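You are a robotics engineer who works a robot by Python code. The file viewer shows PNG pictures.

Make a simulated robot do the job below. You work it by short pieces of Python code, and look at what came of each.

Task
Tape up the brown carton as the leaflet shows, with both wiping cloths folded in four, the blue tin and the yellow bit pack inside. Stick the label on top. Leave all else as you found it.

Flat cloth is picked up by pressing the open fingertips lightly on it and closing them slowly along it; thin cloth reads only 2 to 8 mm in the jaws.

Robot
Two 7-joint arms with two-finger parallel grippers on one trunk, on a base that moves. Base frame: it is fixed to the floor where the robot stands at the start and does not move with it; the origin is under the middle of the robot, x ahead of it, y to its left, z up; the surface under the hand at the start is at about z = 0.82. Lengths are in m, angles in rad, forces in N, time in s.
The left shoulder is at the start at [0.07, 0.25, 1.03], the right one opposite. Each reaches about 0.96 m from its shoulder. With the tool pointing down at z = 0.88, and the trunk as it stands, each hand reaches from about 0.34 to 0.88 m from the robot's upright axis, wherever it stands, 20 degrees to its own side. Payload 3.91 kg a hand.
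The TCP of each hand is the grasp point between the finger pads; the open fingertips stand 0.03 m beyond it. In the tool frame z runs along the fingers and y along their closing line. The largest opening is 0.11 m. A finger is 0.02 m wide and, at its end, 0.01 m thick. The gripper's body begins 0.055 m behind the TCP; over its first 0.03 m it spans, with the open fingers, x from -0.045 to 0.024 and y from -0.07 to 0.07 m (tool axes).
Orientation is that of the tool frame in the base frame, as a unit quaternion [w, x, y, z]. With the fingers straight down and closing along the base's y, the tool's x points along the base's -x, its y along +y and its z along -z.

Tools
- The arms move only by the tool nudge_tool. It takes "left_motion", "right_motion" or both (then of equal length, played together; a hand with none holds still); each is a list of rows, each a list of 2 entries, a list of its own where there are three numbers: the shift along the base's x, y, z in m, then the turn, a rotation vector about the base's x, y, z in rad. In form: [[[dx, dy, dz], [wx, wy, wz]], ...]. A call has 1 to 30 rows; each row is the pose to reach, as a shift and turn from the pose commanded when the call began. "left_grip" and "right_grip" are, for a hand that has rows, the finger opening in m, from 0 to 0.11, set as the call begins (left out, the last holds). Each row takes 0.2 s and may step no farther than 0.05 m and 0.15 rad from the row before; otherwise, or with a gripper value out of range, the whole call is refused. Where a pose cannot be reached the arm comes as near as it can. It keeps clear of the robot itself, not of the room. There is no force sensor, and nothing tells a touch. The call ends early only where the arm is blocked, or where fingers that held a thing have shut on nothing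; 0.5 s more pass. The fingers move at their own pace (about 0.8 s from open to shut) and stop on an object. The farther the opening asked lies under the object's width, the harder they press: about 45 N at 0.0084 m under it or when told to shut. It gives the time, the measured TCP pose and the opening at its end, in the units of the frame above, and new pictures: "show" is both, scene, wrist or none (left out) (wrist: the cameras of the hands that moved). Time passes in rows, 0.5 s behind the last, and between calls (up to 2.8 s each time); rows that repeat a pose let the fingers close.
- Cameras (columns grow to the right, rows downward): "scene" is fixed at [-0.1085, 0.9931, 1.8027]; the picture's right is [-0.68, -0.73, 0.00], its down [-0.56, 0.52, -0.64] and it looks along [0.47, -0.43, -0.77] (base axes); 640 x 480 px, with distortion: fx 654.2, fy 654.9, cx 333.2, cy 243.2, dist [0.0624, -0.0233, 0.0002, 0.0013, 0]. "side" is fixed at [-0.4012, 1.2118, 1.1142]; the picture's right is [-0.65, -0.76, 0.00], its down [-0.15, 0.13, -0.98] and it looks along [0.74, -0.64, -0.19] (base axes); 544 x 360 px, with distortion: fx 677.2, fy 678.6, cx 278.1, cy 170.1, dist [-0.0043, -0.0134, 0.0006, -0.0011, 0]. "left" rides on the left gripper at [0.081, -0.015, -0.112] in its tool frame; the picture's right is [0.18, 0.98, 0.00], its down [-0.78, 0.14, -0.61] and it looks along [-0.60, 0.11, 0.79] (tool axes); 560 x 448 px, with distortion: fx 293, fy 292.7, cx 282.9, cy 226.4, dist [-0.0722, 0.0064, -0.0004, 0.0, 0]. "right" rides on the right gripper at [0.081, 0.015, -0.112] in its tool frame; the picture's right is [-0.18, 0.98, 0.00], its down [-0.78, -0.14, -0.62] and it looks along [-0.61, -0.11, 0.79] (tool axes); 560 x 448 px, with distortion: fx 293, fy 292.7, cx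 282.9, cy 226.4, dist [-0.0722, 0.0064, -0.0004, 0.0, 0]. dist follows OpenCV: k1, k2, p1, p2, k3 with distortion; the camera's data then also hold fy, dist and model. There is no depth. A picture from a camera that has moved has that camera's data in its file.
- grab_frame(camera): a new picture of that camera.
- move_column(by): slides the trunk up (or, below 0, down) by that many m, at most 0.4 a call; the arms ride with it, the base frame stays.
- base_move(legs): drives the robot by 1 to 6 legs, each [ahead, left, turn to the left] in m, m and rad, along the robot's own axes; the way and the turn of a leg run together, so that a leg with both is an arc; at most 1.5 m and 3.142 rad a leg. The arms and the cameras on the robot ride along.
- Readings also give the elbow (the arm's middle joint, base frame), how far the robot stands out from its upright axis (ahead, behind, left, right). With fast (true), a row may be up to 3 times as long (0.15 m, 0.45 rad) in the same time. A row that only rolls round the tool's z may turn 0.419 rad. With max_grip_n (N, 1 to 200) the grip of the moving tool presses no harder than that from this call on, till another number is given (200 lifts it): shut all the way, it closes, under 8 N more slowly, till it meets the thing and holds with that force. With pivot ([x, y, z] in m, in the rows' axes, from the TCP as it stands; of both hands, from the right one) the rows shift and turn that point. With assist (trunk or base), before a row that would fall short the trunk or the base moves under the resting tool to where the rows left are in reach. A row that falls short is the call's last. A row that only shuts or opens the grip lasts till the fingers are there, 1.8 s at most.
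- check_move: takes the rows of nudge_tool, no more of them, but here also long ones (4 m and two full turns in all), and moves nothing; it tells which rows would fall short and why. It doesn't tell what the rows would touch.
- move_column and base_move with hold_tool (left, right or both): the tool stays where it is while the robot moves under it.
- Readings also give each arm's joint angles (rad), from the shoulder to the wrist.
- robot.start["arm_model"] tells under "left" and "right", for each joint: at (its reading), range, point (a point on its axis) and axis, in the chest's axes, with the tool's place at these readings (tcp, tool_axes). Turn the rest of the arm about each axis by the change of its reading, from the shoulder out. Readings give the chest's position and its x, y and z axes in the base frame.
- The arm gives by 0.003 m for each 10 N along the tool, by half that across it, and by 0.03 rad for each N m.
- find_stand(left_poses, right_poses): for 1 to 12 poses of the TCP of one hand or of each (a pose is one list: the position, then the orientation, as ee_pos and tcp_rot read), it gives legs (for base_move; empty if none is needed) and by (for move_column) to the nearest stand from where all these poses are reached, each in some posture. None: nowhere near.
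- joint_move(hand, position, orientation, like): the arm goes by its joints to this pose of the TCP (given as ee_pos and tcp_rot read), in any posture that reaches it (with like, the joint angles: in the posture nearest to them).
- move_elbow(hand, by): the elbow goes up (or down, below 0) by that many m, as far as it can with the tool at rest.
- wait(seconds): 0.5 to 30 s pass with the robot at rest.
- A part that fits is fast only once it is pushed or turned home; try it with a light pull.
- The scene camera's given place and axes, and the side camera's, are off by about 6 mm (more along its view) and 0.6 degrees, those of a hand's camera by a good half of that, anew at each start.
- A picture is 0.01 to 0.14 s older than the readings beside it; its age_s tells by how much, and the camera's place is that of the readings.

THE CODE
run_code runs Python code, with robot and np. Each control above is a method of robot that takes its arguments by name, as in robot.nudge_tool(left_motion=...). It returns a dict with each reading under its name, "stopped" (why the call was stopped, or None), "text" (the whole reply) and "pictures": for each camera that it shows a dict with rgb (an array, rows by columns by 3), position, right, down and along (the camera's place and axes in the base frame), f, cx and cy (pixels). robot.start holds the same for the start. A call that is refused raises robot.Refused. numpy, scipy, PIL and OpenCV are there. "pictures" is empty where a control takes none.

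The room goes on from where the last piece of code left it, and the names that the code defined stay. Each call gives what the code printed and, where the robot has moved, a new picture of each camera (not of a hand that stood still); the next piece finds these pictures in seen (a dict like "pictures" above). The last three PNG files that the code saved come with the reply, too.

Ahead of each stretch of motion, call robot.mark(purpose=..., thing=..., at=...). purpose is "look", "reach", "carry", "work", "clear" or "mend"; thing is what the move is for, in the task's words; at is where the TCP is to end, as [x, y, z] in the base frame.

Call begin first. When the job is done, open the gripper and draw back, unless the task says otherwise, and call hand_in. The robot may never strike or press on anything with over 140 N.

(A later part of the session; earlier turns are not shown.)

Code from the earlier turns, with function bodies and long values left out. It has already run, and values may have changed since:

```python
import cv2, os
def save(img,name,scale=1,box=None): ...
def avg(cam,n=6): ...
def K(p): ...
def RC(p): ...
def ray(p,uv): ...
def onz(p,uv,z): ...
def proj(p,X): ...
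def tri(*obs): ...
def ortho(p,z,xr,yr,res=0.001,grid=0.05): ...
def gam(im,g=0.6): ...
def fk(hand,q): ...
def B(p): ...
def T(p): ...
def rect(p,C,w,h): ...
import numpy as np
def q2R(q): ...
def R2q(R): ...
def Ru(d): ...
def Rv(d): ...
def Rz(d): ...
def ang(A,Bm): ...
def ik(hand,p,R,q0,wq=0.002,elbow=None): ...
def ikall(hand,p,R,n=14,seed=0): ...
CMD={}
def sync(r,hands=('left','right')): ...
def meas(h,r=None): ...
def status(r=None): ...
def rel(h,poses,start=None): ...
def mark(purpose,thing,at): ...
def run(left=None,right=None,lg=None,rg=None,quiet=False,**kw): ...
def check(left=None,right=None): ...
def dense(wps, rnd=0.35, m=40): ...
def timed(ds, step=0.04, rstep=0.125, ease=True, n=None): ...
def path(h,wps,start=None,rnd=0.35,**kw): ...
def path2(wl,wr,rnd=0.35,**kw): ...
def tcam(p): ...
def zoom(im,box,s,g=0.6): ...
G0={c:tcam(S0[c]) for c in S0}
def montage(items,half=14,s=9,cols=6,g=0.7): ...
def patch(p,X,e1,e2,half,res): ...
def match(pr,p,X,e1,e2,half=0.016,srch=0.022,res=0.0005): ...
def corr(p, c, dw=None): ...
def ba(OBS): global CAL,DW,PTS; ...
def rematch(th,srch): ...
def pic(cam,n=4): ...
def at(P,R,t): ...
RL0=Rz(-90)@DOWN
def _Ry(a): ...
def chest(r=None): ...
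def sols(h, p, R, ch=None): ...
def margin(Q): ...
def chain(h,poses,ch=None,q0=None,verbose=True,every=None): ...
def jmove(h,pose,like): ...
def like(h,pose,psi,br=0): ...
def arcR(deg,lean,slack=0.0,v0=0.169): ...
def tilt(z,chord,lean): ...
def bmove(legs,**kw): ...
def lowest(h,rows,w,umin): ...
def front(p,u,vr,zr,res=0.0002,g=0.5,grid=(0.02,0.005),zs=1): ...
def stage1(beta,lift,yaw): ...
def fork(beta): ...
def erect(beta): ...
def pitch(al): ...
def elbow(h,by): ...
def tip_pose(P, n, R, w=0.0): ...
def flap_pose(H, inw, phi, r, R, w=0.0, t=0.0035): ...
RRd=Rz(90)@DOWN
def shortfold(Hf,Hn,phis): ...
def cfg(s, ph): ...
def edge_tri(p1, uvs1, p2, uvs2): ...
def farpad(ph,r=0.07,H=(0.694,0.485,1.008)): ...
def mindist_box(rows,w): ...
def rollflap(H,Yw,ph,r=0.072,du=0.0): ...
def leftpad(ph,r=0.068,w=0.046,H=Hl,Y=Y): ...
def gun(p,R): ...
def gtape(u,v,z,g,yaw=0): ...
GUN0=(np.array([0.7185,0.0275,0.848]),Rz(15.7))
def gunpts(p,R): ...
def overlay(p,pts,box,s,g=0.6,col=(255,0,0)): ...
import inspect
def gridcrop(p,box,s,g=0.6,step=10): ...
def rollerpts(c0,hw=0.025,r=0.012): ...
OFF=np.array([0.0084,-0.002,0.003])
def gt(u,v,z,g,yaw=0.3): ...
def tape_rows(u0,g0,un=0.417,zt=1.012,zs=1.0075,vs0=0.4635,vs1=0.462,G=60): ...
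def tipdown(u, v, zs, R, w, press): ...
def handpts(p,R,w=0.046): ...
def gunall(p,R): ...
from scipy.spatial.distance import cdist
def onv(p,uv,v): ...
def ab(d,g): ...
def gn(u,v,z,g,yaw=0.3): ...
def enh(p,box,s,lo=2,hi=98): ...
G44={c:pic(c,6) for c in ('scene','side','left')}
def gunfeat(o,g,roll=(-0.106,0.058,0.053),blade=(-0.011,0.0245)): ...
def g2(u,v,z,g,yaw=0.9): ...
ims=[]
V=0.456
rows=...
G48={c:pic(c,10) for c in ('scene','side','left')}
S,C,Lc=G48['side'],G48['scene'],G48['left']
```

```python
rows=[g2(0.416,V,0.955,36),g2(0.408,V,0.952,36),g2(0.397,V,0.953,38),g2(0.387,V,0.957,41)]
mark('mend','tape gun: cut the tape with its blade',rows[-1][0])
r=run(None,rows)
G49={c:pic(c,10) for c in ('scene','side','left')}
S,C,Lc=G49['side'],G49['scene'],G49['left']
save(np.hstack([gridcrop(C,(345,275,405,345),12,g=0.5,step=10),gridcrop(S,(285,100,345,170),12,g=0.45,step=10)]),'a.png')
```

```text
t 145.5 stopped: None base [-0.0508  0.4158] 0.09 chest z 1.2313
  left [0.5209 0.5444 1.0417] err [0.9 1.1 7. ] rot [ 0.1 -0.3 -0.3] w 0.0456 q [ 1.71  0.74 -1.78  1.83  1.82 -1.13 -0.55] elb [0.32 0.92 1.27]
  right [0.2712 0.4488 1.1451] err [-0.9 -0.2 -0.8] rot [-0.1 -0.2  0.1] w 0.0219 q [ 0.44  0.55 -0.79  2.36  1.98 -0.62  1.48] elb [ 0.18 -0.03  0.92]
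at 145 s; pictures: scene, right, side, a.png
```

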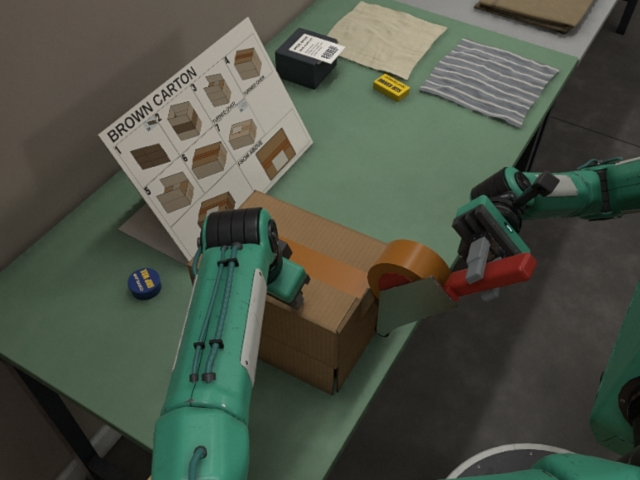

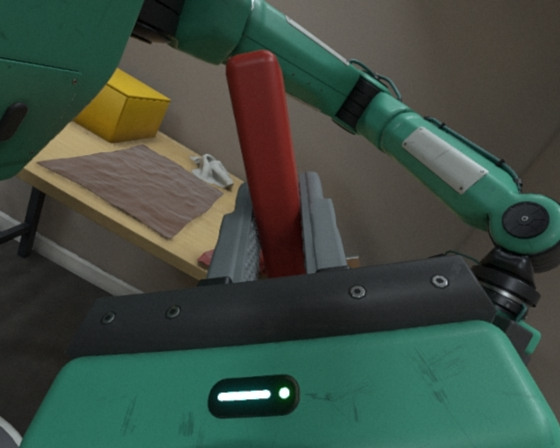

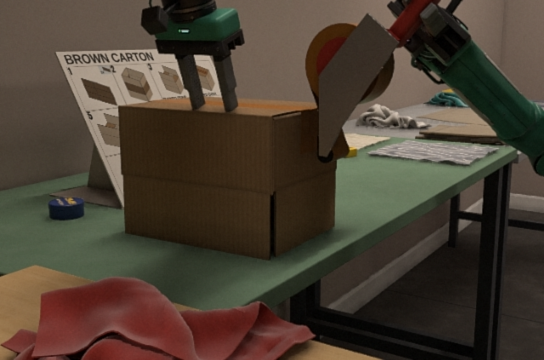

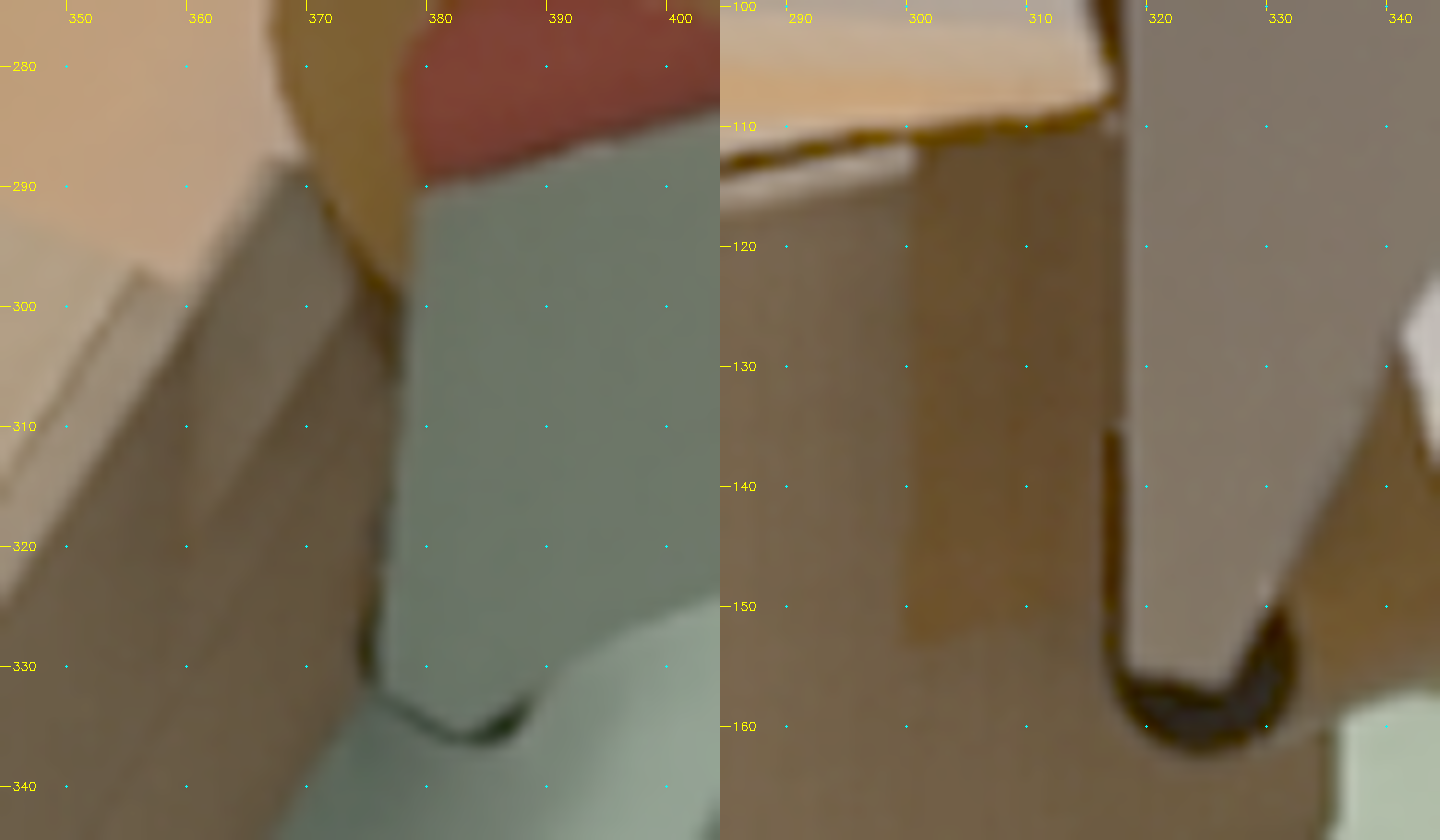

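```python
from scipy.spatial.transform import Rotation as Rot, Slerp
def slerp(Ra,Rb,f): return Slerp([0,1],Rot.from_matrix([Ra,Rb]))([f]).as_matrix()[0]
def clampR(h,th,al,yaw=0,sg=1):
    # box frame rotated th about v; hand tilted up by al at both ends
    s=1 if h=='left' else -1
    base=RL0 if h=='left' else RRd
    be=al*np.cos(np.radians(th))
    return Rz(yaw)@Rv(sg*th)@Ru(-s*(90-be))@base, be
def clamp_pose(h,c,th,hw,al=25,yaw=0,sg=1,gap=0):
    s=1 if h=='left' else -1
    R,be=clampR(h,th,al,yaw,sg)
    tip=np.array(c)+Rz(yaw)@np.array([0,s*(hw+gap+0.009*abs(np.sin(np.radians(be)))),0])
    return (tip-R@np.array([0,0,0.03]),R)
def flip_rows(c0,c1,hw,y0,sg,n=26,al=25,gap=0):
    Ls=[];Rs=[]
    for i in range(1,n+1):
        f=i/n
        th=180*np.clip((f-0.06)/0.88,0,1)
        t=np.radians(th)
        hneed=0.131*abs(np.sin(t))+((c0[2]-0.818)*np.cos(t) if th<90 else -(c1[2]-0.818)*np.cos(t))
        zc=np.interp(f,[0,0.08,0.2,0.3,0.7,0.82,0.94,1],[c0[2],c0[2]+0.03,1.025,1.035,0.995,0.965,c1[2]+0.02,c1[2]+0.006])
        e=f*f*(3-2*f);c=np.array(c0)+(np.array(c1)-np.array(c0))*e;c[2]=zc
        assert zc-0.818-hneed>0.004,(i,th,zc-0.818-hneed)
        Ls.append(clamp_pose('left',c,th,hw,al,y0*(1-e),sg,gap));Rs.append(clamp_pose('right',c,th,hw,al,y0*(1-e),sg,gap))
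    return Ls,Rs
c0=(0.555,0.465,0.95);c1=(0.55,0.335,0.88)
for sg in (1,-1):
    Ls,Rs=flip_rows(c0,c1,0.092,2,sg)
    print('sg',sg)
    _=chain('left',[clamp_pose('left',c0,0,0.092,yaw=2)]+Ls[4::5]+Ls[-1:])
    _=chain('right',[clamp_pose('right',c0,0,0.092,yaw=2)]+Rs[4::5]+Rs[-1:])
print([ (j['range']) for j in robot.start['arm_model']['right']['joints']] if 'joints' in robot.start['arm_model']['right'] else robot.start['arm_model']['right'].keys())
```

```text
sg 1
left branch 0 cost 2.0 min margin 0.26 at 4
    0 [0.55 0.59 0.96] [ 0.68  0.76 -0.73  1.6   1.98 -1.13 -1.19] psi 59 el [0.22 0.93 1.01]
    1 [0.56 0.58 1.03] [ 0.85  0.73 -0.8   1.52  2.18 -1.29 -0.75] psi 59 el [0.26 0.92 1.04]
    2 [0.56 0.55 1.03] [ 0.79  0.68 -0.83  1.47  2.42 -1.19 -0.27] psi 59 el [0.25 0.91 1.02]
    3 [0.55 0.51 1.01] [ 0.73  0.74 -0.93  1.66  2.46 -0.74  0.37] psi 65 el [0.23 0.92 1.01]
    4 [0.54 0.48 0.99] [ 1.21  0.81 -1.59  1.76  2.6  -0.37  1.07] psi 90 el [0.29 0.94 1.13]
    5 [0.55 0.46 0.91] [ 1.17  0.66 -1.61  1.52  2.49 -0.63  1.66] psi 90 el [0.32 0.9  1.1 ]
    6 [0.55 0.46 0.9 ] [ 1.08  0.65 -1.5   1.51  2.37 -0.67  1.72] psi 85 el [0.31 0.89 1.08]
left branch 1 cost 1000000000.8 min margin 0.41 at 3
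right branch 0 cost 1.4 min margin 0.55 at 4
    0 [0.56 0.34 0.96] [ 0.71  0.54 -0.72  1.56  1.8  -1.17 -1.09] psi 50 el [ 0.26 -0.03  0.98]
    1 [0.56 0.33 1.03] [ 0.83  0.54 -0.72  1.48  2.02 -1.35 -0.68] psi 50 el [ 0.29 -0.03  1.01]
    2 [0.56 0.3  1.03] [ 0.69  0.53 -0.58  1.43  2.21 -1.35 -0.15] psi 45 el [ 0.26 -0.02  0.97]
    3 [0.55 0.26 1.01] [ 0.51  0.66 -0.52  1.61  2.22 -1.04  0.51] psi 50 el [ 0.19 -0.07  0.96]
    4 [0.55 0.23 0.99] [ 0.76  0.96 -0.96  1.71  2.31 -0.77  1.19] psi 75 el [ 0.2  -0.15  1.06]
    5 [0.55 0.21 0.91] [ 0.78  0.86 -1.02  1.48  2.23 -1.05  1.68] psi 75 el [ 0.22 -0.13  1.04]
    6 [0.55 0.21 0.9 ] [ 0.77  0.85 -1.02  1.47  2.23 -1.05  1.66] psi 75 el [ 0.22 -0.12  1.04]
right branch 1 cost 1000000000.8 min margin 0.36 at 3
sg -1
left branch 0 cost 1000000000.7 min margin 0.73 at 1
left branch 1 cost 1.5 min margin 0.54 at 0
    0 [0.55 0.59 0.96] [ 1.54  0.88 -2.03  1.6  -0.16  0.72  1.33] psi 110 el [0.29 0.96 1.21]
    1 [0.55 0.58 1.03] [ 1.6   0.98 -1.96  1.79 -0.12  0.51  0.93] psi 105 el [0.26 0.99 1.23]
    2 [0.55 0.55 1.03] [ 1.04  0.93 -1.35  1.72 -0.24  0.61  0.23] psi 85 el [0.24 0.97 1.11]
    3 [0.55 0.51 1.01] [ 1.03  0.74 -1.31  1.48 -0.32  0.96 -0.43] psi 80 el [0.28 0.92 1.08]
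    4 [0.56 0.48 0.99] [ 1.12  0.65 -1.36  1.44 -0.62  1.   -0.88] psi 80 el [0.32 0.89 1.09]
    5 [0.55 0.46 0.91] [ 1.02  0.65 -1.39  1.52 -0.89  0.72 -1.33] psi 80 el [0.3  0.89 1.06]
    6 [0.55 0.46 0.9 ] [ 1.01  0.65 -1.39  1.51 -0.88  0.72 -1.36] psi 80 el [0.3  0.89 1.06]
right branch 0 cost 1000000000.8 min margin 0.76 at 1
right branch 1 cost 1.6 min margin 0.43 at 0
    0 [0.56 0.34 0.96] [ 1.61  0.66 -2.14  1.56  0.02  0.64  1.24] psi 115 el [ 0.35 -0.06  1.23]
    1 [0.55 0.33 1.03] [ 1.68  0.8  -2.07  1.76  0.1   0.45  0.78] psi 110 el [ 0.31 -0.11  1.25]
    2 [0.55 0.3  1.03] [ 1.17  0.91 -1.51  1.69 -0.09  0.63  0.12] psi 90 el [ 0.26 -0.14  1.13]
    3 [0.56 0.26 1.01] [ 1.07  0.83 -1.36  1.43 -0.24  1.1  -0.49] psi 85 el [ 0.27 -0.12  1.1 ]
    4 [0.56 0.23 0.99] [ 1.11  0.85 -1.35  1.39 -0.52  1.21 -1.01] psi 85 el [ 0.28 -0.12  1.11]
    5 [0.55 0.21 0.91] [ 0.95  0.9  -1.28  1.48 -0.73  0.96 -1.56] psi 85 el [ 0.24 -0.14  1.08]
    6 [0.55 0.21 0.9 ] [ 0.93  0.9  -1.27  1.47 -0.73  0.96 -1.58] psi 85 el [ 0.24 -0.13  1.08]
dict_keys(['at', 'range', 'point', 'axis', 'slides', 'tcp', 'tool_axes'])
at 145 s; pictures: none, as the robot has not moved
```

```python
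gp=gun(*GUN0);print(gp[0])
Rn=CMD['right'][1]
w1=g2(0.388,0.447,1.005,41)
w2=(np.array([0.315,0.395,1.235]),slerp(g2(0.4,0.4,1.05,45)[1],gp[1],0.06))
w3=(np.array([0.41,0.22,1.15]),slerp(g2(0.4,0.4,1.05,45)[1],gp[1],0.45))
w4=(np.array([0.485,0.04,0.99]),slerp(g2(0.4,0.4,1.05,45)[1],gp[1],0.92))
w5=(gp[0]+np.array([0,0,0.055]),gp[1])
w6=(gp[0]+np.array([0,0,0.018]),gp[1])
pre=clamp_pose('left',c0,0,0.092,yaw=2,gap=0.04)
p0,R0=CMD['left']
l1=(p0+np.array([0,0.006,0.028]),R0)
l2=(np.array([0.54,0.61,1.05]),slerp(R0,pre[1],0.5))
wl,wr=path2([l1,l2,pre],[w1,w2,w3,w4,w5,w6])
print(len(wl))
def boxdist(P,c=(0.555,0.463),h=(0.135,0.097),zt=1.013):
    d=np.maximum(np.abs(P[:,:2]-np.array(c))-np.array(h),0);dz=np.maximum(P[:,2]-zt,0)
    return np.sqrt((d**2).sum(1)+dz**2).min()
for a,b in zip(wl,wr):
    GA=gunall(*b)+OFF-np.array([0.004,0.003,0.005])
    print(a[0].round(3),b[0].round(3),'gun-box %.3f gun minz %.3f L-box %.3f L-gun %.3f'%(boxdist(GA),GA[:,2].min(),boxdist(handpts(*a)),cdist(handpts(*a),np.vstack([GA,handpts(*b)])).min()))
print(check(wl,wr)['text'])
```

```text
[ 0.5023 -0.0042  0.8581]
20
[0.52  0.545 1.043] [0.273 0.445 1.167] gun-box 0.015 gun minz 0.968 L-box 0.000 L-gun 0.051
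[0.52  0.548 1.057] [0.281 0.431 1.202] gun-box 0.006 gun minz 1.005 L-box 0.012 L-gun 0.061
[0.522 0.555 1.061] [0.303 0.407 1.223] gun-box 0.020 gun minz 1.033 L-box 0.016 L-gun 0.088
[0.524 0.561 1.06 ] [0.324 0.379 1.227] gun-box 0.030 gun minz 1.043 L-box 0.016 L-gun 0.126
[0.526 0.569 1.059] [0.34  0.349 1.213] gun-box 0.022 gun minz 1.035 L-box 0.015 L-gun 0.161
[0.529 0.576 1.057] [0.357 0.318 1.198] gun-box 0.041 gun minz 1.028 L-box 0.016 L-gun 0.194
[0.531 0.583 1.056] [0.373 0.288 1.183] gun-box 0.068 gun minz 1.022 L-box 0.019 L-gun 0.225
[0.533 0.59  1.054] [0.389 0.258 1.168] gun-box 0.096 gun minz 1.016 L-box 0.023 L-gun 0.257
[0.535 0.596 1.052] [0.404 0.229 1.151] gun-box 0.118 gun minz 1.010 L-box 0.023 L-gun 0.283
[0.537 0.602 1.049] [0.417 0.201 1.132] gun-box 0.125 gun minz 1.001 L-box 0.024 L-gun 0.303
[0.539 0.607 1.045] [0.429 0.175 1.11 ] gun-box 0.129 gun minz 0.991 L-box 0.024 L-gun 0.323
[0.541 0.611 1.037] [0.439 0.149 1.087] gun-box 0.135 gun minz 0.980 L-box 0.025 L-gun 0.344
[0.542 0.614 1.028] [0.45  0.123 1.064] gun-box 0.148 gun minz 0.969 L-box 0.025 L-gun 0.367
[0.543 0.617 1.018] [0.461 0.098 1.041] gun-box 0.168 gun minz 0.958 L-box 0.026 L-gun 0.389
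[0.544 0.619 1.008] [0.472 0.072 1.018] gun-box 0.190 gun minz 0.947 L-box 0.028 L-gun 0.414
[0.546 0.621 0.998] [0.482 0.047 0.994] gun-box 0.213 gun minz 0.934 L-box 0.029 L-gun 0.439
[0.547 0.623 0.988] [0.491 0.025 0.964] gun-box 0.233 gun minz 0.910 L-box 0.031 L-gun 0.463
[0.548 0.625 0.977] [0.498 0.006 0.931] gun-box 0.252 gun minz 0.882 L-box 0.033 L-gun 0.483
[0.549 0.627 0.967] [ 0.502 -0.004  0.894] gun-box 0.261 gun minz 0.848 L-box 0.034 L-gun 0.495
[0.549 0.628 0.963] [ 0.502 -0.004  0.876] gun-box 0.261 gun minz 0.830 L-box 0.035 L-gun 0.498
every row is in reach
every row is in reach
at 145 s; pictures: scene, side
```

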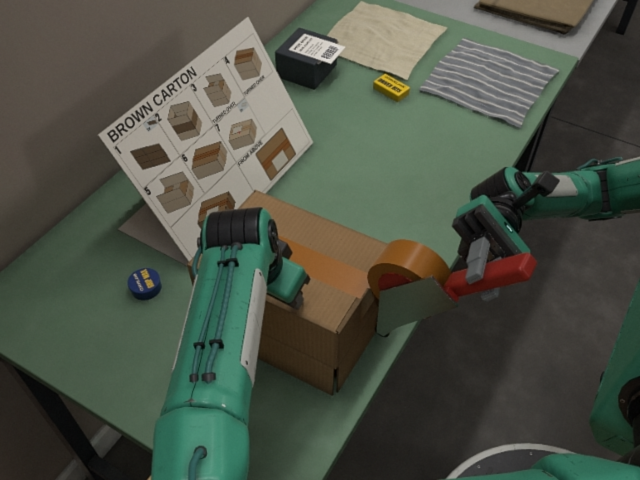

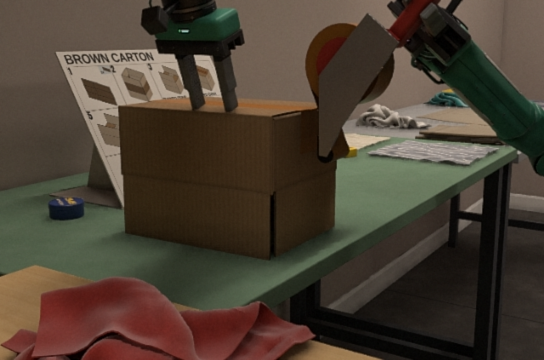

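```python
w1=g2(0.378,0.449,1.02,41)
w2=(np.array([0.305,0.40,1.255]),w2[1]);w3=(np.array([0.41,0.22,1.16]),w3[1])
l1=(p0+np.array([0,0.012,0.036]),slerp(R0,pre[1],0.04));l2=(np.array([0.54,0.615,1.055]),slerp(R0,pre[1],0.5))
wl,wr=path2([l1,l2,pre],[w1,w2,w3,w4,w5,w6])
print([round(boxdist(gunall(*b)+OFF-np.array([0.004,0.003,0.005])),3) for b in wr[:8]])
c=check(wl,wr)['text']
assert c.startswith('every')
mark('carry','tape gun: back to its place',w6[0])
r=run(wl,wr)
G50={c:pic(c,6) for c in ('scene','side','left','right')}
save(np.hstack([gam(ortho(G0['scene'],0.865,(0.38,0.78),(-0.12,0.16),0.0006),0.7),gam(ortho(G50['scene'],0.883,(0.38,0.78),(-0.12,0.16),0.0006),0.7)]),'a.png')
```

```text
[np.float64(0.018), np.float64(0.025), np.float64(0.027), np.float64(0.049), np.float64(0.045), np.float64(0.038), np.float64(0.058), np.float64(0.083)]
every row is in reach
t 150.9 stopped: None base [-0.051   0.4157] 0.09 chest z 1.2304
  left [0.5487 0.6276 0.9623] err [-0.6 -0.3 -0.4] rot [ 0.5 -0.5 -0. ] w 0.0462 q [ 1.14  0.99 -1.44  1.59  2.51 -0.89 -1.52] elb [0.23 0.99 1.14]
  right [ 0.5015 -0.0037  0.8757] err [-0.8  0.5 -0.4] rot [-0.  -0.   0.2] w 0.0219 q [ 1.07  1.   -1.3   1.55  1.38 -1.7   0.26] elb [ 0.23 -0.16  1.12]
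at 151 s; pictures: scene, right, left, side, a.png
```

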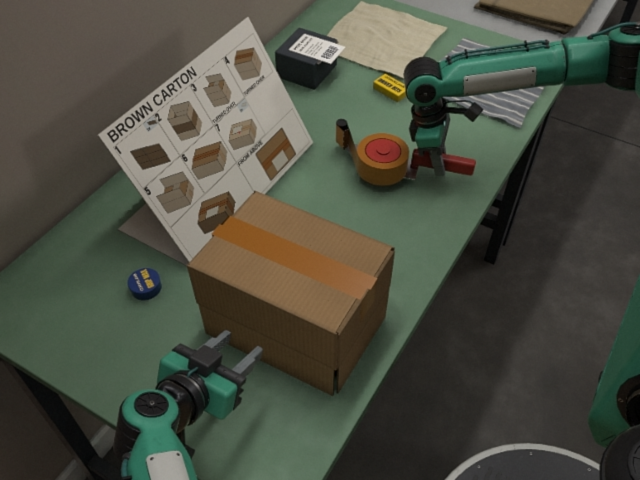

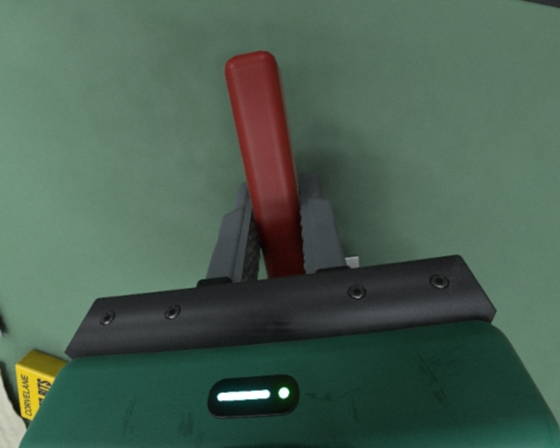

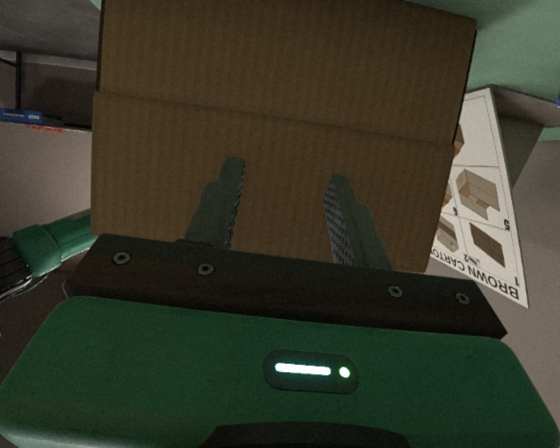

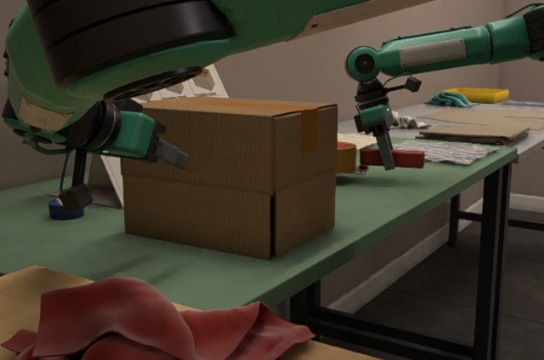

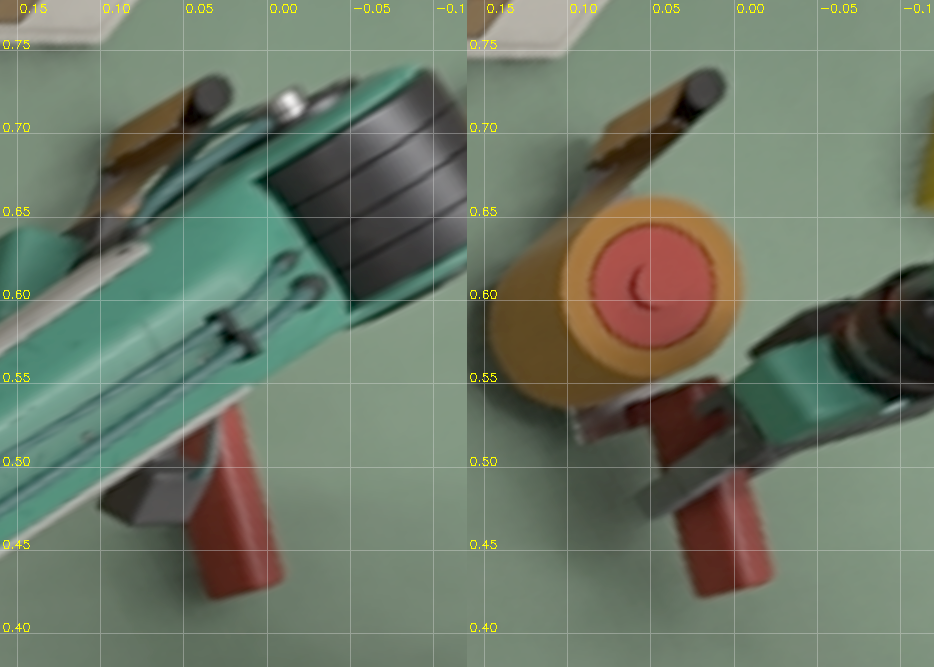

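```python
C,S,Lc=G50['scene'],G50['side'],G50['left']
save(gridcrop(C,(180,180,410,400),5,g=0.7,step=20),'a.png')
save(gam(ortho(C,1.012,(0.40,0.71),(0.35,0.58),0.0004,grid=0.02),0.7),'b.png')
save(gam(Lc['rgb'],0.5),'c.png',2)
```

```text
at 151 s; pictures: a.png, b.png, c.png
```

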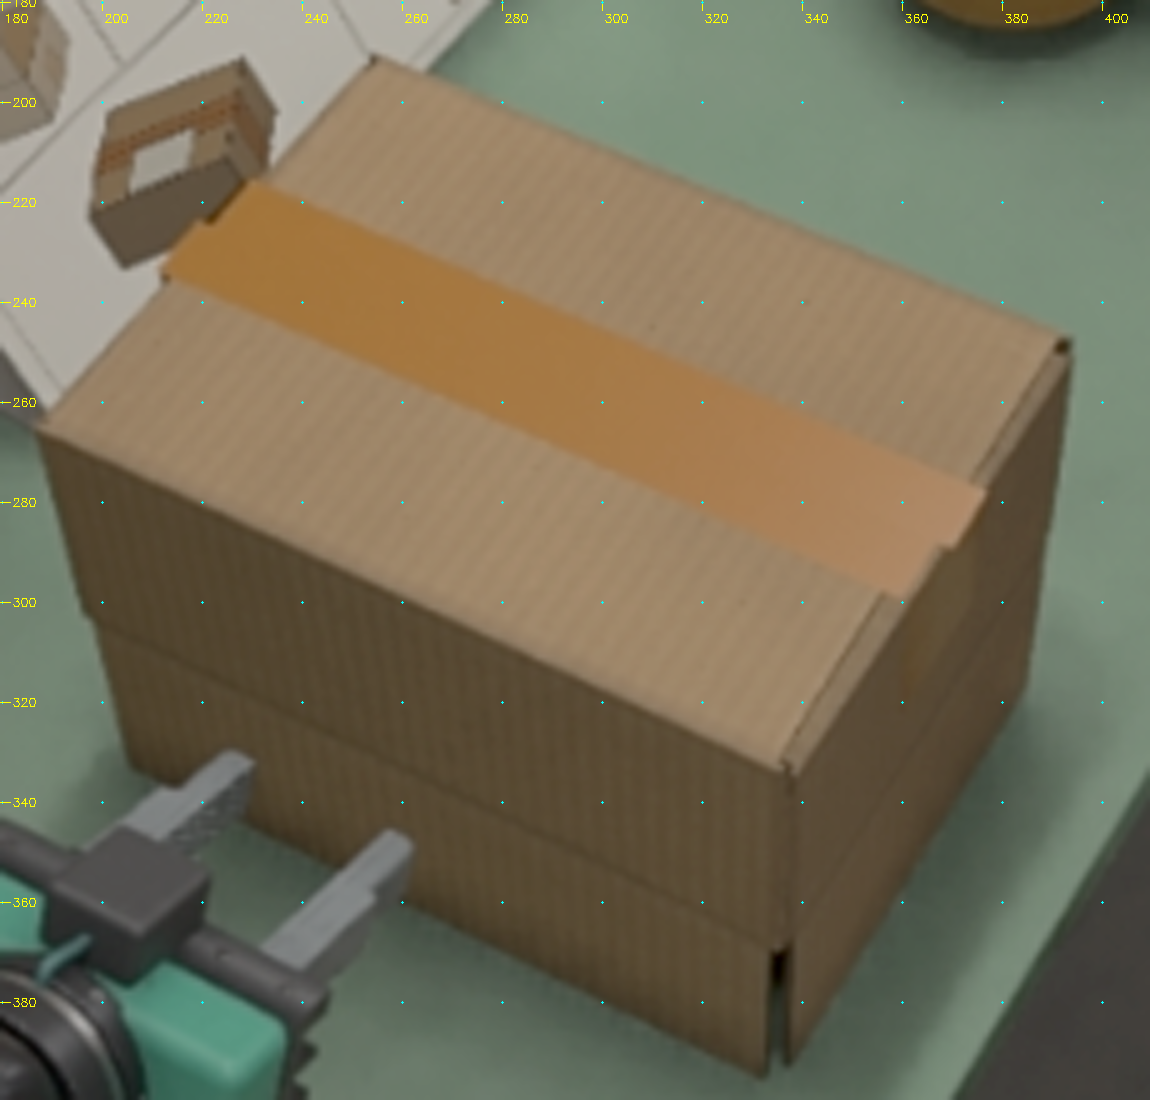

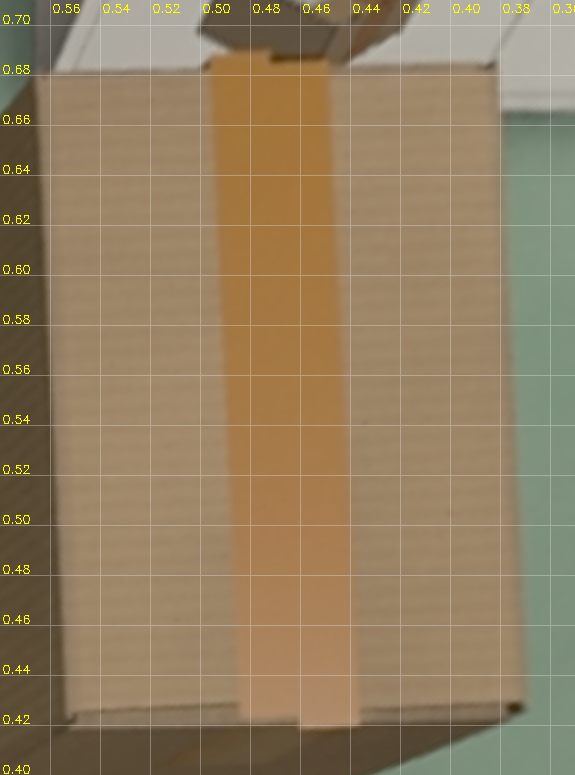

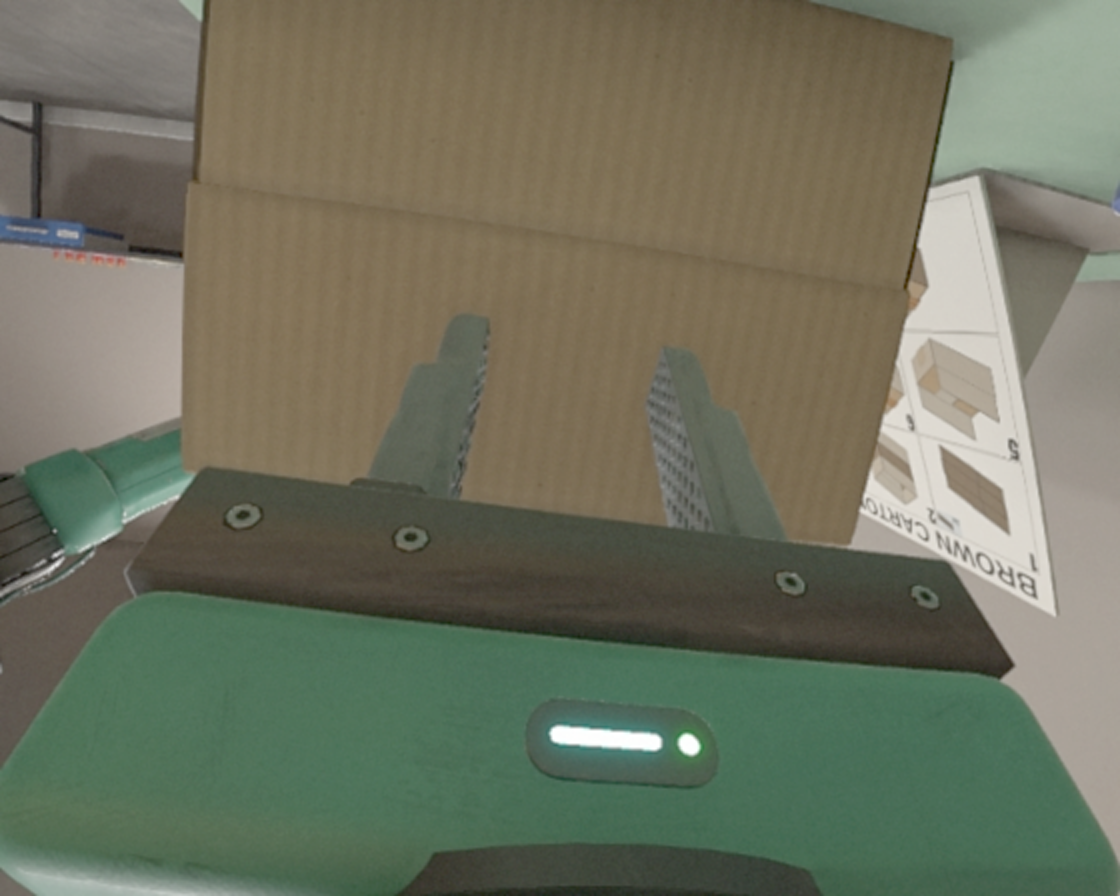

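```python
d=np.array([0,0.006,0])
rows=[(gp[0]+d*0.7+np.array([0,0,0.008]),gp[1]),(gp[0]+d+np.array([0,0,0.001]),gp[1]),(gp[0]+d+np.array([0,0,-0.0005]),gp[1])]
mark('carry','tape gun: back to its place',rows[-1][0])
r=run(None,rows)
c0=(0.553,0.4675,0.95);Y0=2.6
pr=clamp_pose('right',c0,0,0.092,yaw=Y0,gap=0.012);pl=clamp_pose('left',c0,0,0.092,yaw=Y0,gap=0.012)
p0,R0=CMD['right']
a0=(p0+np.array([0,0,0.004]),R0)
a1=(p0+np.array([0,0.005,0.07]),slerp(R0,pr[1],0.05))
a2=(np.array([0.535,0.15,0.985]),slerp(R0,pr[1],0.55))
a3=(pr[0]+np.array([0,-0.04,0.005]),pr[1])
wl,wr=path2([pl],[a1,a2,a3,pr])
wl=[CMD['left']]+wl;wr=[a0]+wr
GL=gunall(*gp)+OFF
print(len(wr),[round(cdist(handpts(*b,0.09),GL).min(),3) for b in wr])
c=check(wl,wr)['text']
assert c.startswith('every')
mark('reach','carton: both hands to its long walls',pr[0])
r=run(wl,wr,lg=0.09,rg=0.09)
G51={c:pic(c,6) for c in ('scene','side','left','right')}
```

```text
t 152.0 stopped: None base [-0.051   0.4157] 0.09 chest z 1.2306
  left [0.5486 0.6277 0.9623] err [-0.7 -0.2 -0.4] rot [ 0.5 -0.5 -0. ] w 0.0462 q [ 1.14  0.99 -1.44  1.59  2.51 -0.89 -1.52] elb [0.23 0.99 1.14]
  right [0.5009 0.0013 0.8574] err [-1.4 -0.5 -0.2] rot [ 0.1 -0.   0.2] w 0.0219 q [ 1.07  0.98 -1.34  1.54  1.38 -1.66  0.27] elb [ 0.23 -0.16  1.12]
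19 [np.float64(0.026), np.float64(0.029), np.float64(0.029), np.float64(0.035), np.float64(0.035), np.float64(0.035), np.float64(0.041), np.float64(0.047), np.float64(0.052), np.float64(0.06), np.float64(0.069), np.float64(0.087), np.float64(0.098), np.float64(0.083), np.float64(0.069), np.float64(0.062), np.float64(0.068), np.float64(0.072), np.float64(0.081)]
every row is in reach
t 156.8 stopped: None base [-0.0509  0.4158] 0.09 chest z 1.2301
  left [0.5455 0.6028 0.9617] err [-1.4  0.5 -1. ] rot [ 0.4 -0.4 -0.2] w 0.0903 q [ 1.16  0.96 -1.48  1.63  2.5  -0.82 -1.48] elb [0.24 0.98 1.14]
  right [0.5579 0.3319 0.963 ] err [-1.3 -0.8  0.3] rot [ 0.1 -0.   0. ] w 0.0894 q [ 0.81  0.65 -0.92  1.58  1.97 -1.05 -1.15] elb [ 0.27 -0.06  1.01]
at 157 s; pictures: scene, right, left, side
```

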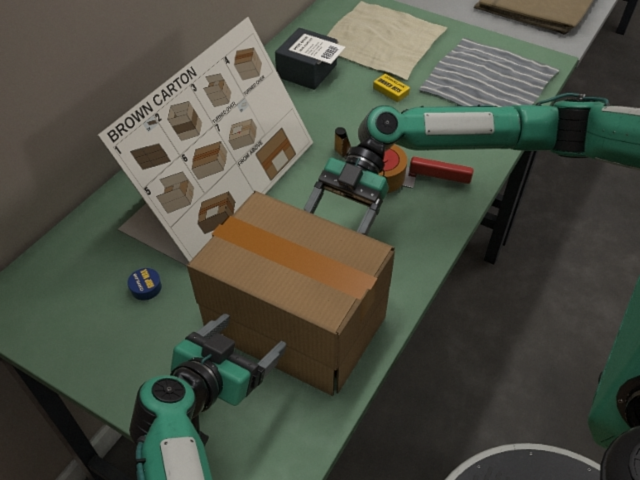

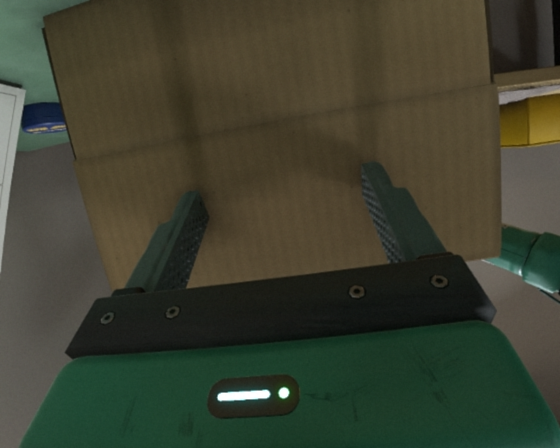

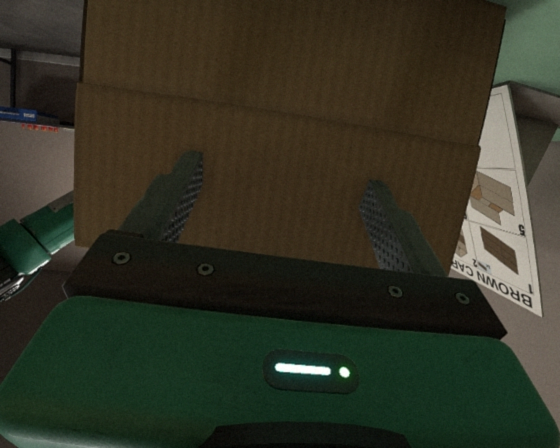

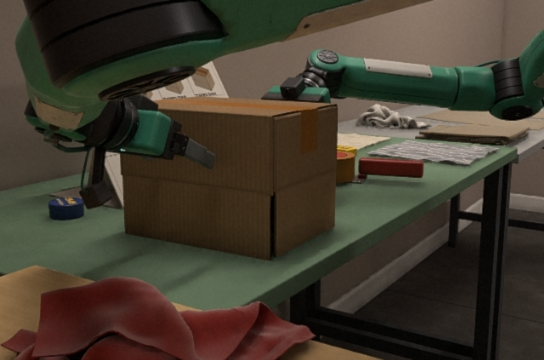

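```python
DL=np.array([0,0,-0.004])
def sh(p,d): return (p[0]+np.array(d),p[1])
wl=[sh(clamp_pose('left',c0,0,0.092,yaw=Y0,gap=g),DL) for g in (0.004,-0.001,-0.004)]
wr=[clamp_pose('right',c0,0,0.092,yaw=Y0,gap=g) for g in (0.004,-0.001,-0.004)]
mark('reach','carton: hold it between both hands',wr[-1][0])
r=run(wl,wr)
```

```text
t 157.7 stopped: None base [-0.051   0.4157] 0.09 chest z 1.23
  left [0.5466 0.5904 0.9579] err [-1.   4.1 -0.8] rot [ 0.5 -0.4  0. ] w 0.0903 q [ 1.16  0.94 -1.48  1.63  2.48 -0.8  -1.47] elb [0.25 0.98 1.13]
  right [0.5571 0.3452 0.9629] err [-1.3 -3.4  0.2] rot [ 0.1 -0.   0.2] w 0.0894 q [ 0.83  0.64 -0.95  1.58  1.97 -1.03 -1.14] elb [ 0.27 -0.06  1.02]
at 158 s; pictures: scene, right, left, side
```

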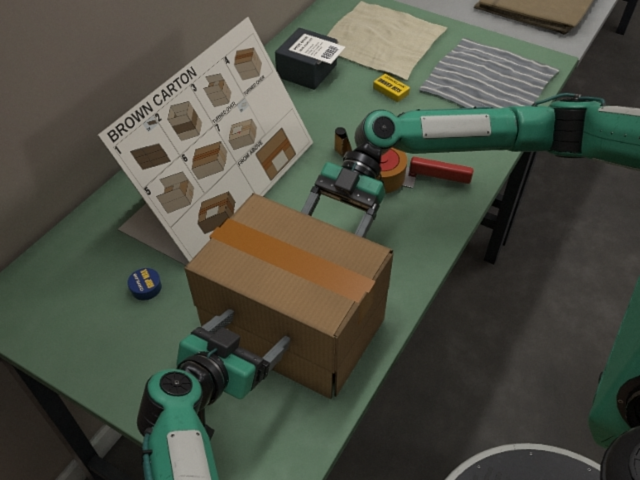

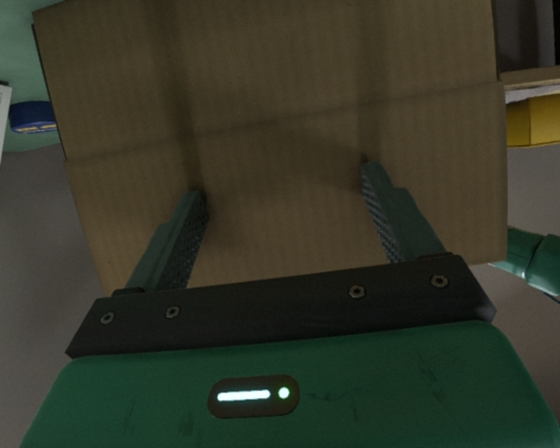

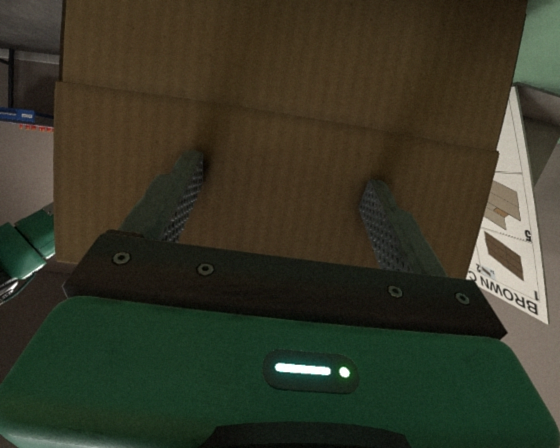

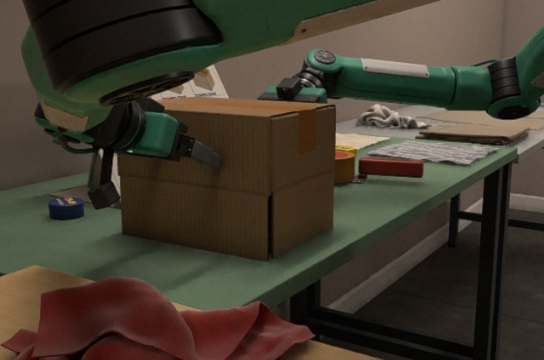

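```python
c1=(0.55,0.335,0.879)
Ls,Rs=flip_rows(c0,c1,0.092,Y0,1,n=30,gap=-0.005)
Ls=[sh(p,DL) for p in Ls]
print([round(cdist(handpts(*b,0.09),GL).min(),3) for b in Rs[-8:]],[round(handpts(*b,0.09)[:,2].min(),3) for b in Rs[::3]])
c=check(Ls,Rs)['text']
assert c.startswith('every')
mark('carry','carton: turn it over onto its taped bottom',Rs[-1][0])
r=run(Ls,Rs)
G52={c:pic(c,6) for c in ('scene','side','left','right')}
```

```text
[np.float64(0.099), np.float64(0.1), np.float64(0.093), np.float64(0.079), np.float64(0.062), np.float64(0.04), np.float64(0.03), np.float64(0.023)] [np.float64(0.923), np.float64(0.95), np.float64(0.966), np.float64(0.965), np.float64(0.949), np.float64(0.937), np.float64(0.927), np.float64(0.928), np.float64(0.924), np.float64(0.892)]
right hand would fall short: row 29, 30 (row 29: joint 7 at its end (1 is at the shoulder); short by 0.002 m and 1.396 rad; another posture of the arm reaches the last pose; with assist the robot looks for a place from which the rows are in reach)
Traceback (most recent call last):
  File "code121", line 7, in <module>
    assert c.startswith('every')
           ~~~~~~~~~~~~^^^^^^^^^
AssertionError
at 158 s; pictures: scene, side
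```

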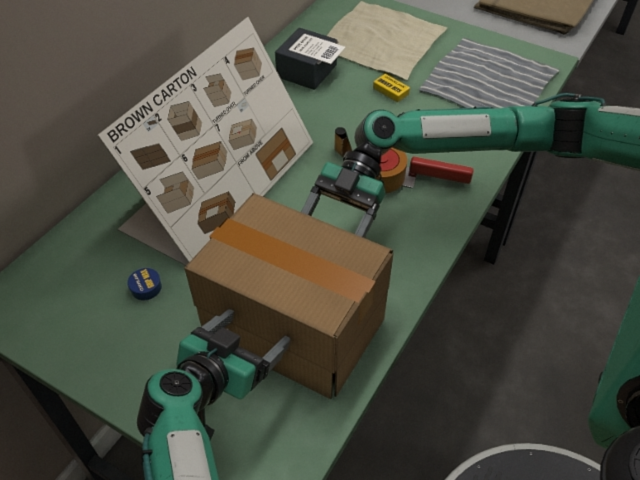

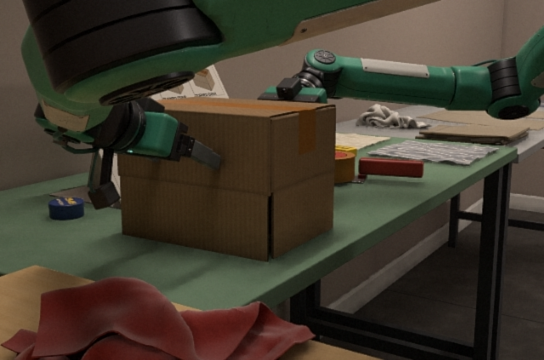

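```python
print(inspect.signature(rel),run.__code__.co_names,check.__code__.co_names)
rr=rel('right',Rs)
print(np.round([x[1] for x in rr[-4:]],3))
rel0=rel
def rel(*a,**k):
    rows=rel0(*a,**k);prev=np.zeros(3);out=[]
    for d,w in rows:
        w=np.array(w,float);n=np.linalg.norm(w)
        if n>2.0:
            w2=w*(n-2*np.pi)/n
            if np.linalg.norm(w2-prev)<np.linalg.norm(w-prev): w=w2
        prev=w;out.append([list(map(float,d)),list(map(float,w))])
    return out
print(np.round([x[1] for x in rel('right',Rs)[-4:]],3))
print(check(Ls,Rs)['text'])
```

```text
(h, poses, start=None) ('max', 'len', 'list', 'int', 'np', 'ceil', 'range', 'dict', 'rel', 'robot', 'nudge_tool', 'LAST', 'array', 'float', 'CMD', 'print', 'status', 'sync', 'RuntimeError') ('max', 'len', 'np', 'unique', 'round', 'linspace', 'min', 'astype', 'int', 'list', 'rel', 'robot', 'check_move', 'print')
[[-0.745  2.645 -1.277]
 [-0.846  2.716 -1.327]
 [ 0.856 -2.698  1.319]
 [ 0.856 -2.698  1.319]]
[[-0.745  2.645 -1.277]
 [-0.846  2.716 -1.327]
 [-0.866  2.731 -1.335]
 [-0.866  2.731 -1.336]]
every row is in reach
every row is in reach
at 158 s; pictures: scene, side
```

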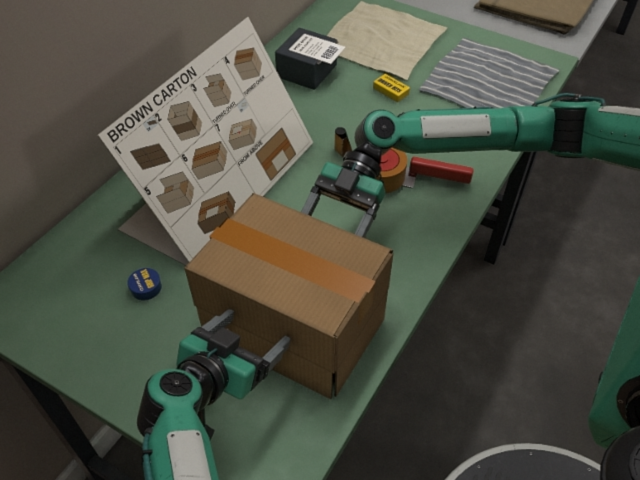

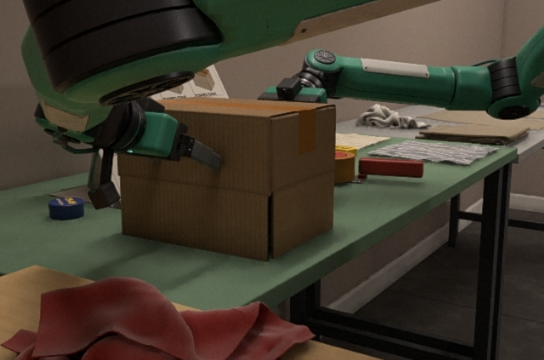

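```python
mark('carry','carton: turn it over onto its taped bottom',Rs[-1][0])
r=run(Ls,Rs)
G52={c:pic(c,6) for c in ('scene','side','left','right')}
```

```text
t 164.2 stopped: None base [-0.051   0.4157] 0.09 chest z 1.2311
  left [0.5498 0.4561 0.8932] err [-0.2  3.1 -0.5] rot [-0.3 -0.  -0.5] w 0.0903 q [ 1.11  0.65 -1.55  1.51  2.44 -0.65  1.66] elb [0.31 0.89 1.08]
  right [0.5487 0.2123 0.8978] err [-1.3 -4.7  0.1] rot [-0.3 -0.1 -0.1] w 0.0894 q [ 0.93  0.91 -1.28  1.49  2.41 -0.94  1.57] elb [ 0.23 -0.14  1.08]
at 164 s; pictures: scene, right, left, side
```

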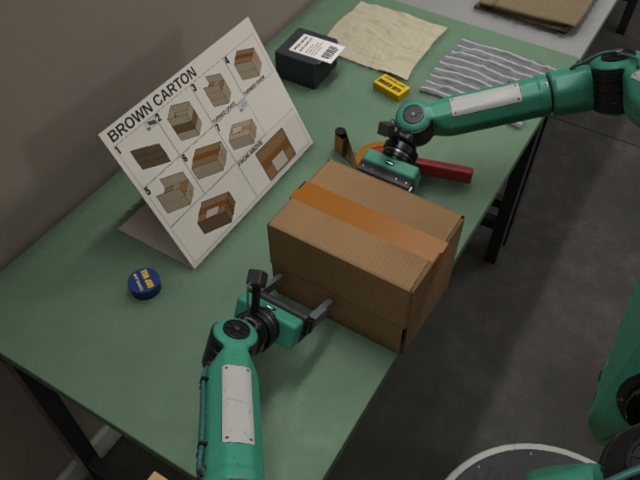

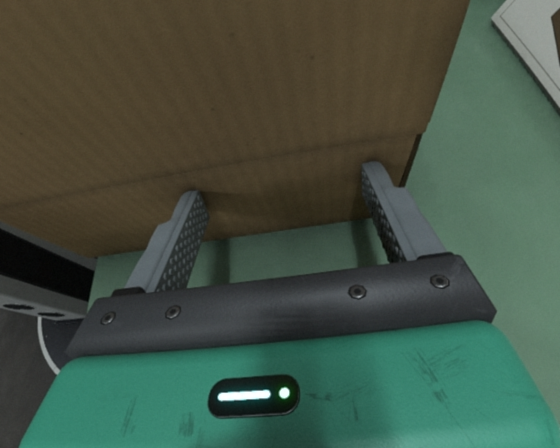

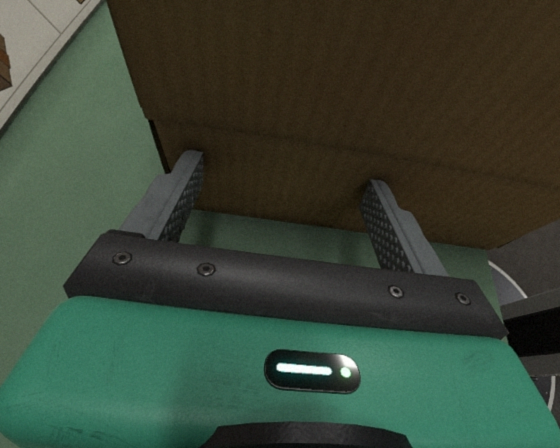

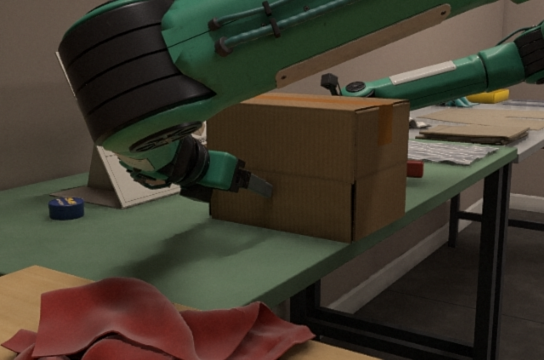

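```python
C,S=G52['scene'],G52['side']
save(gridcrop(C,(255,150,475,365),5,g=0.7,step=20),'a.png')
save(gam(ortho(C,1.012,(0.34,0.66),(0.21,0.46),0.0005,grid=0.02),0.7),'b.png')
save(gridcrop(S,(195,80,425,255),5,g=0.6,step=20),'c.png')
```

```text
at 164 s; pictures: a.png, b.png, c.png
```

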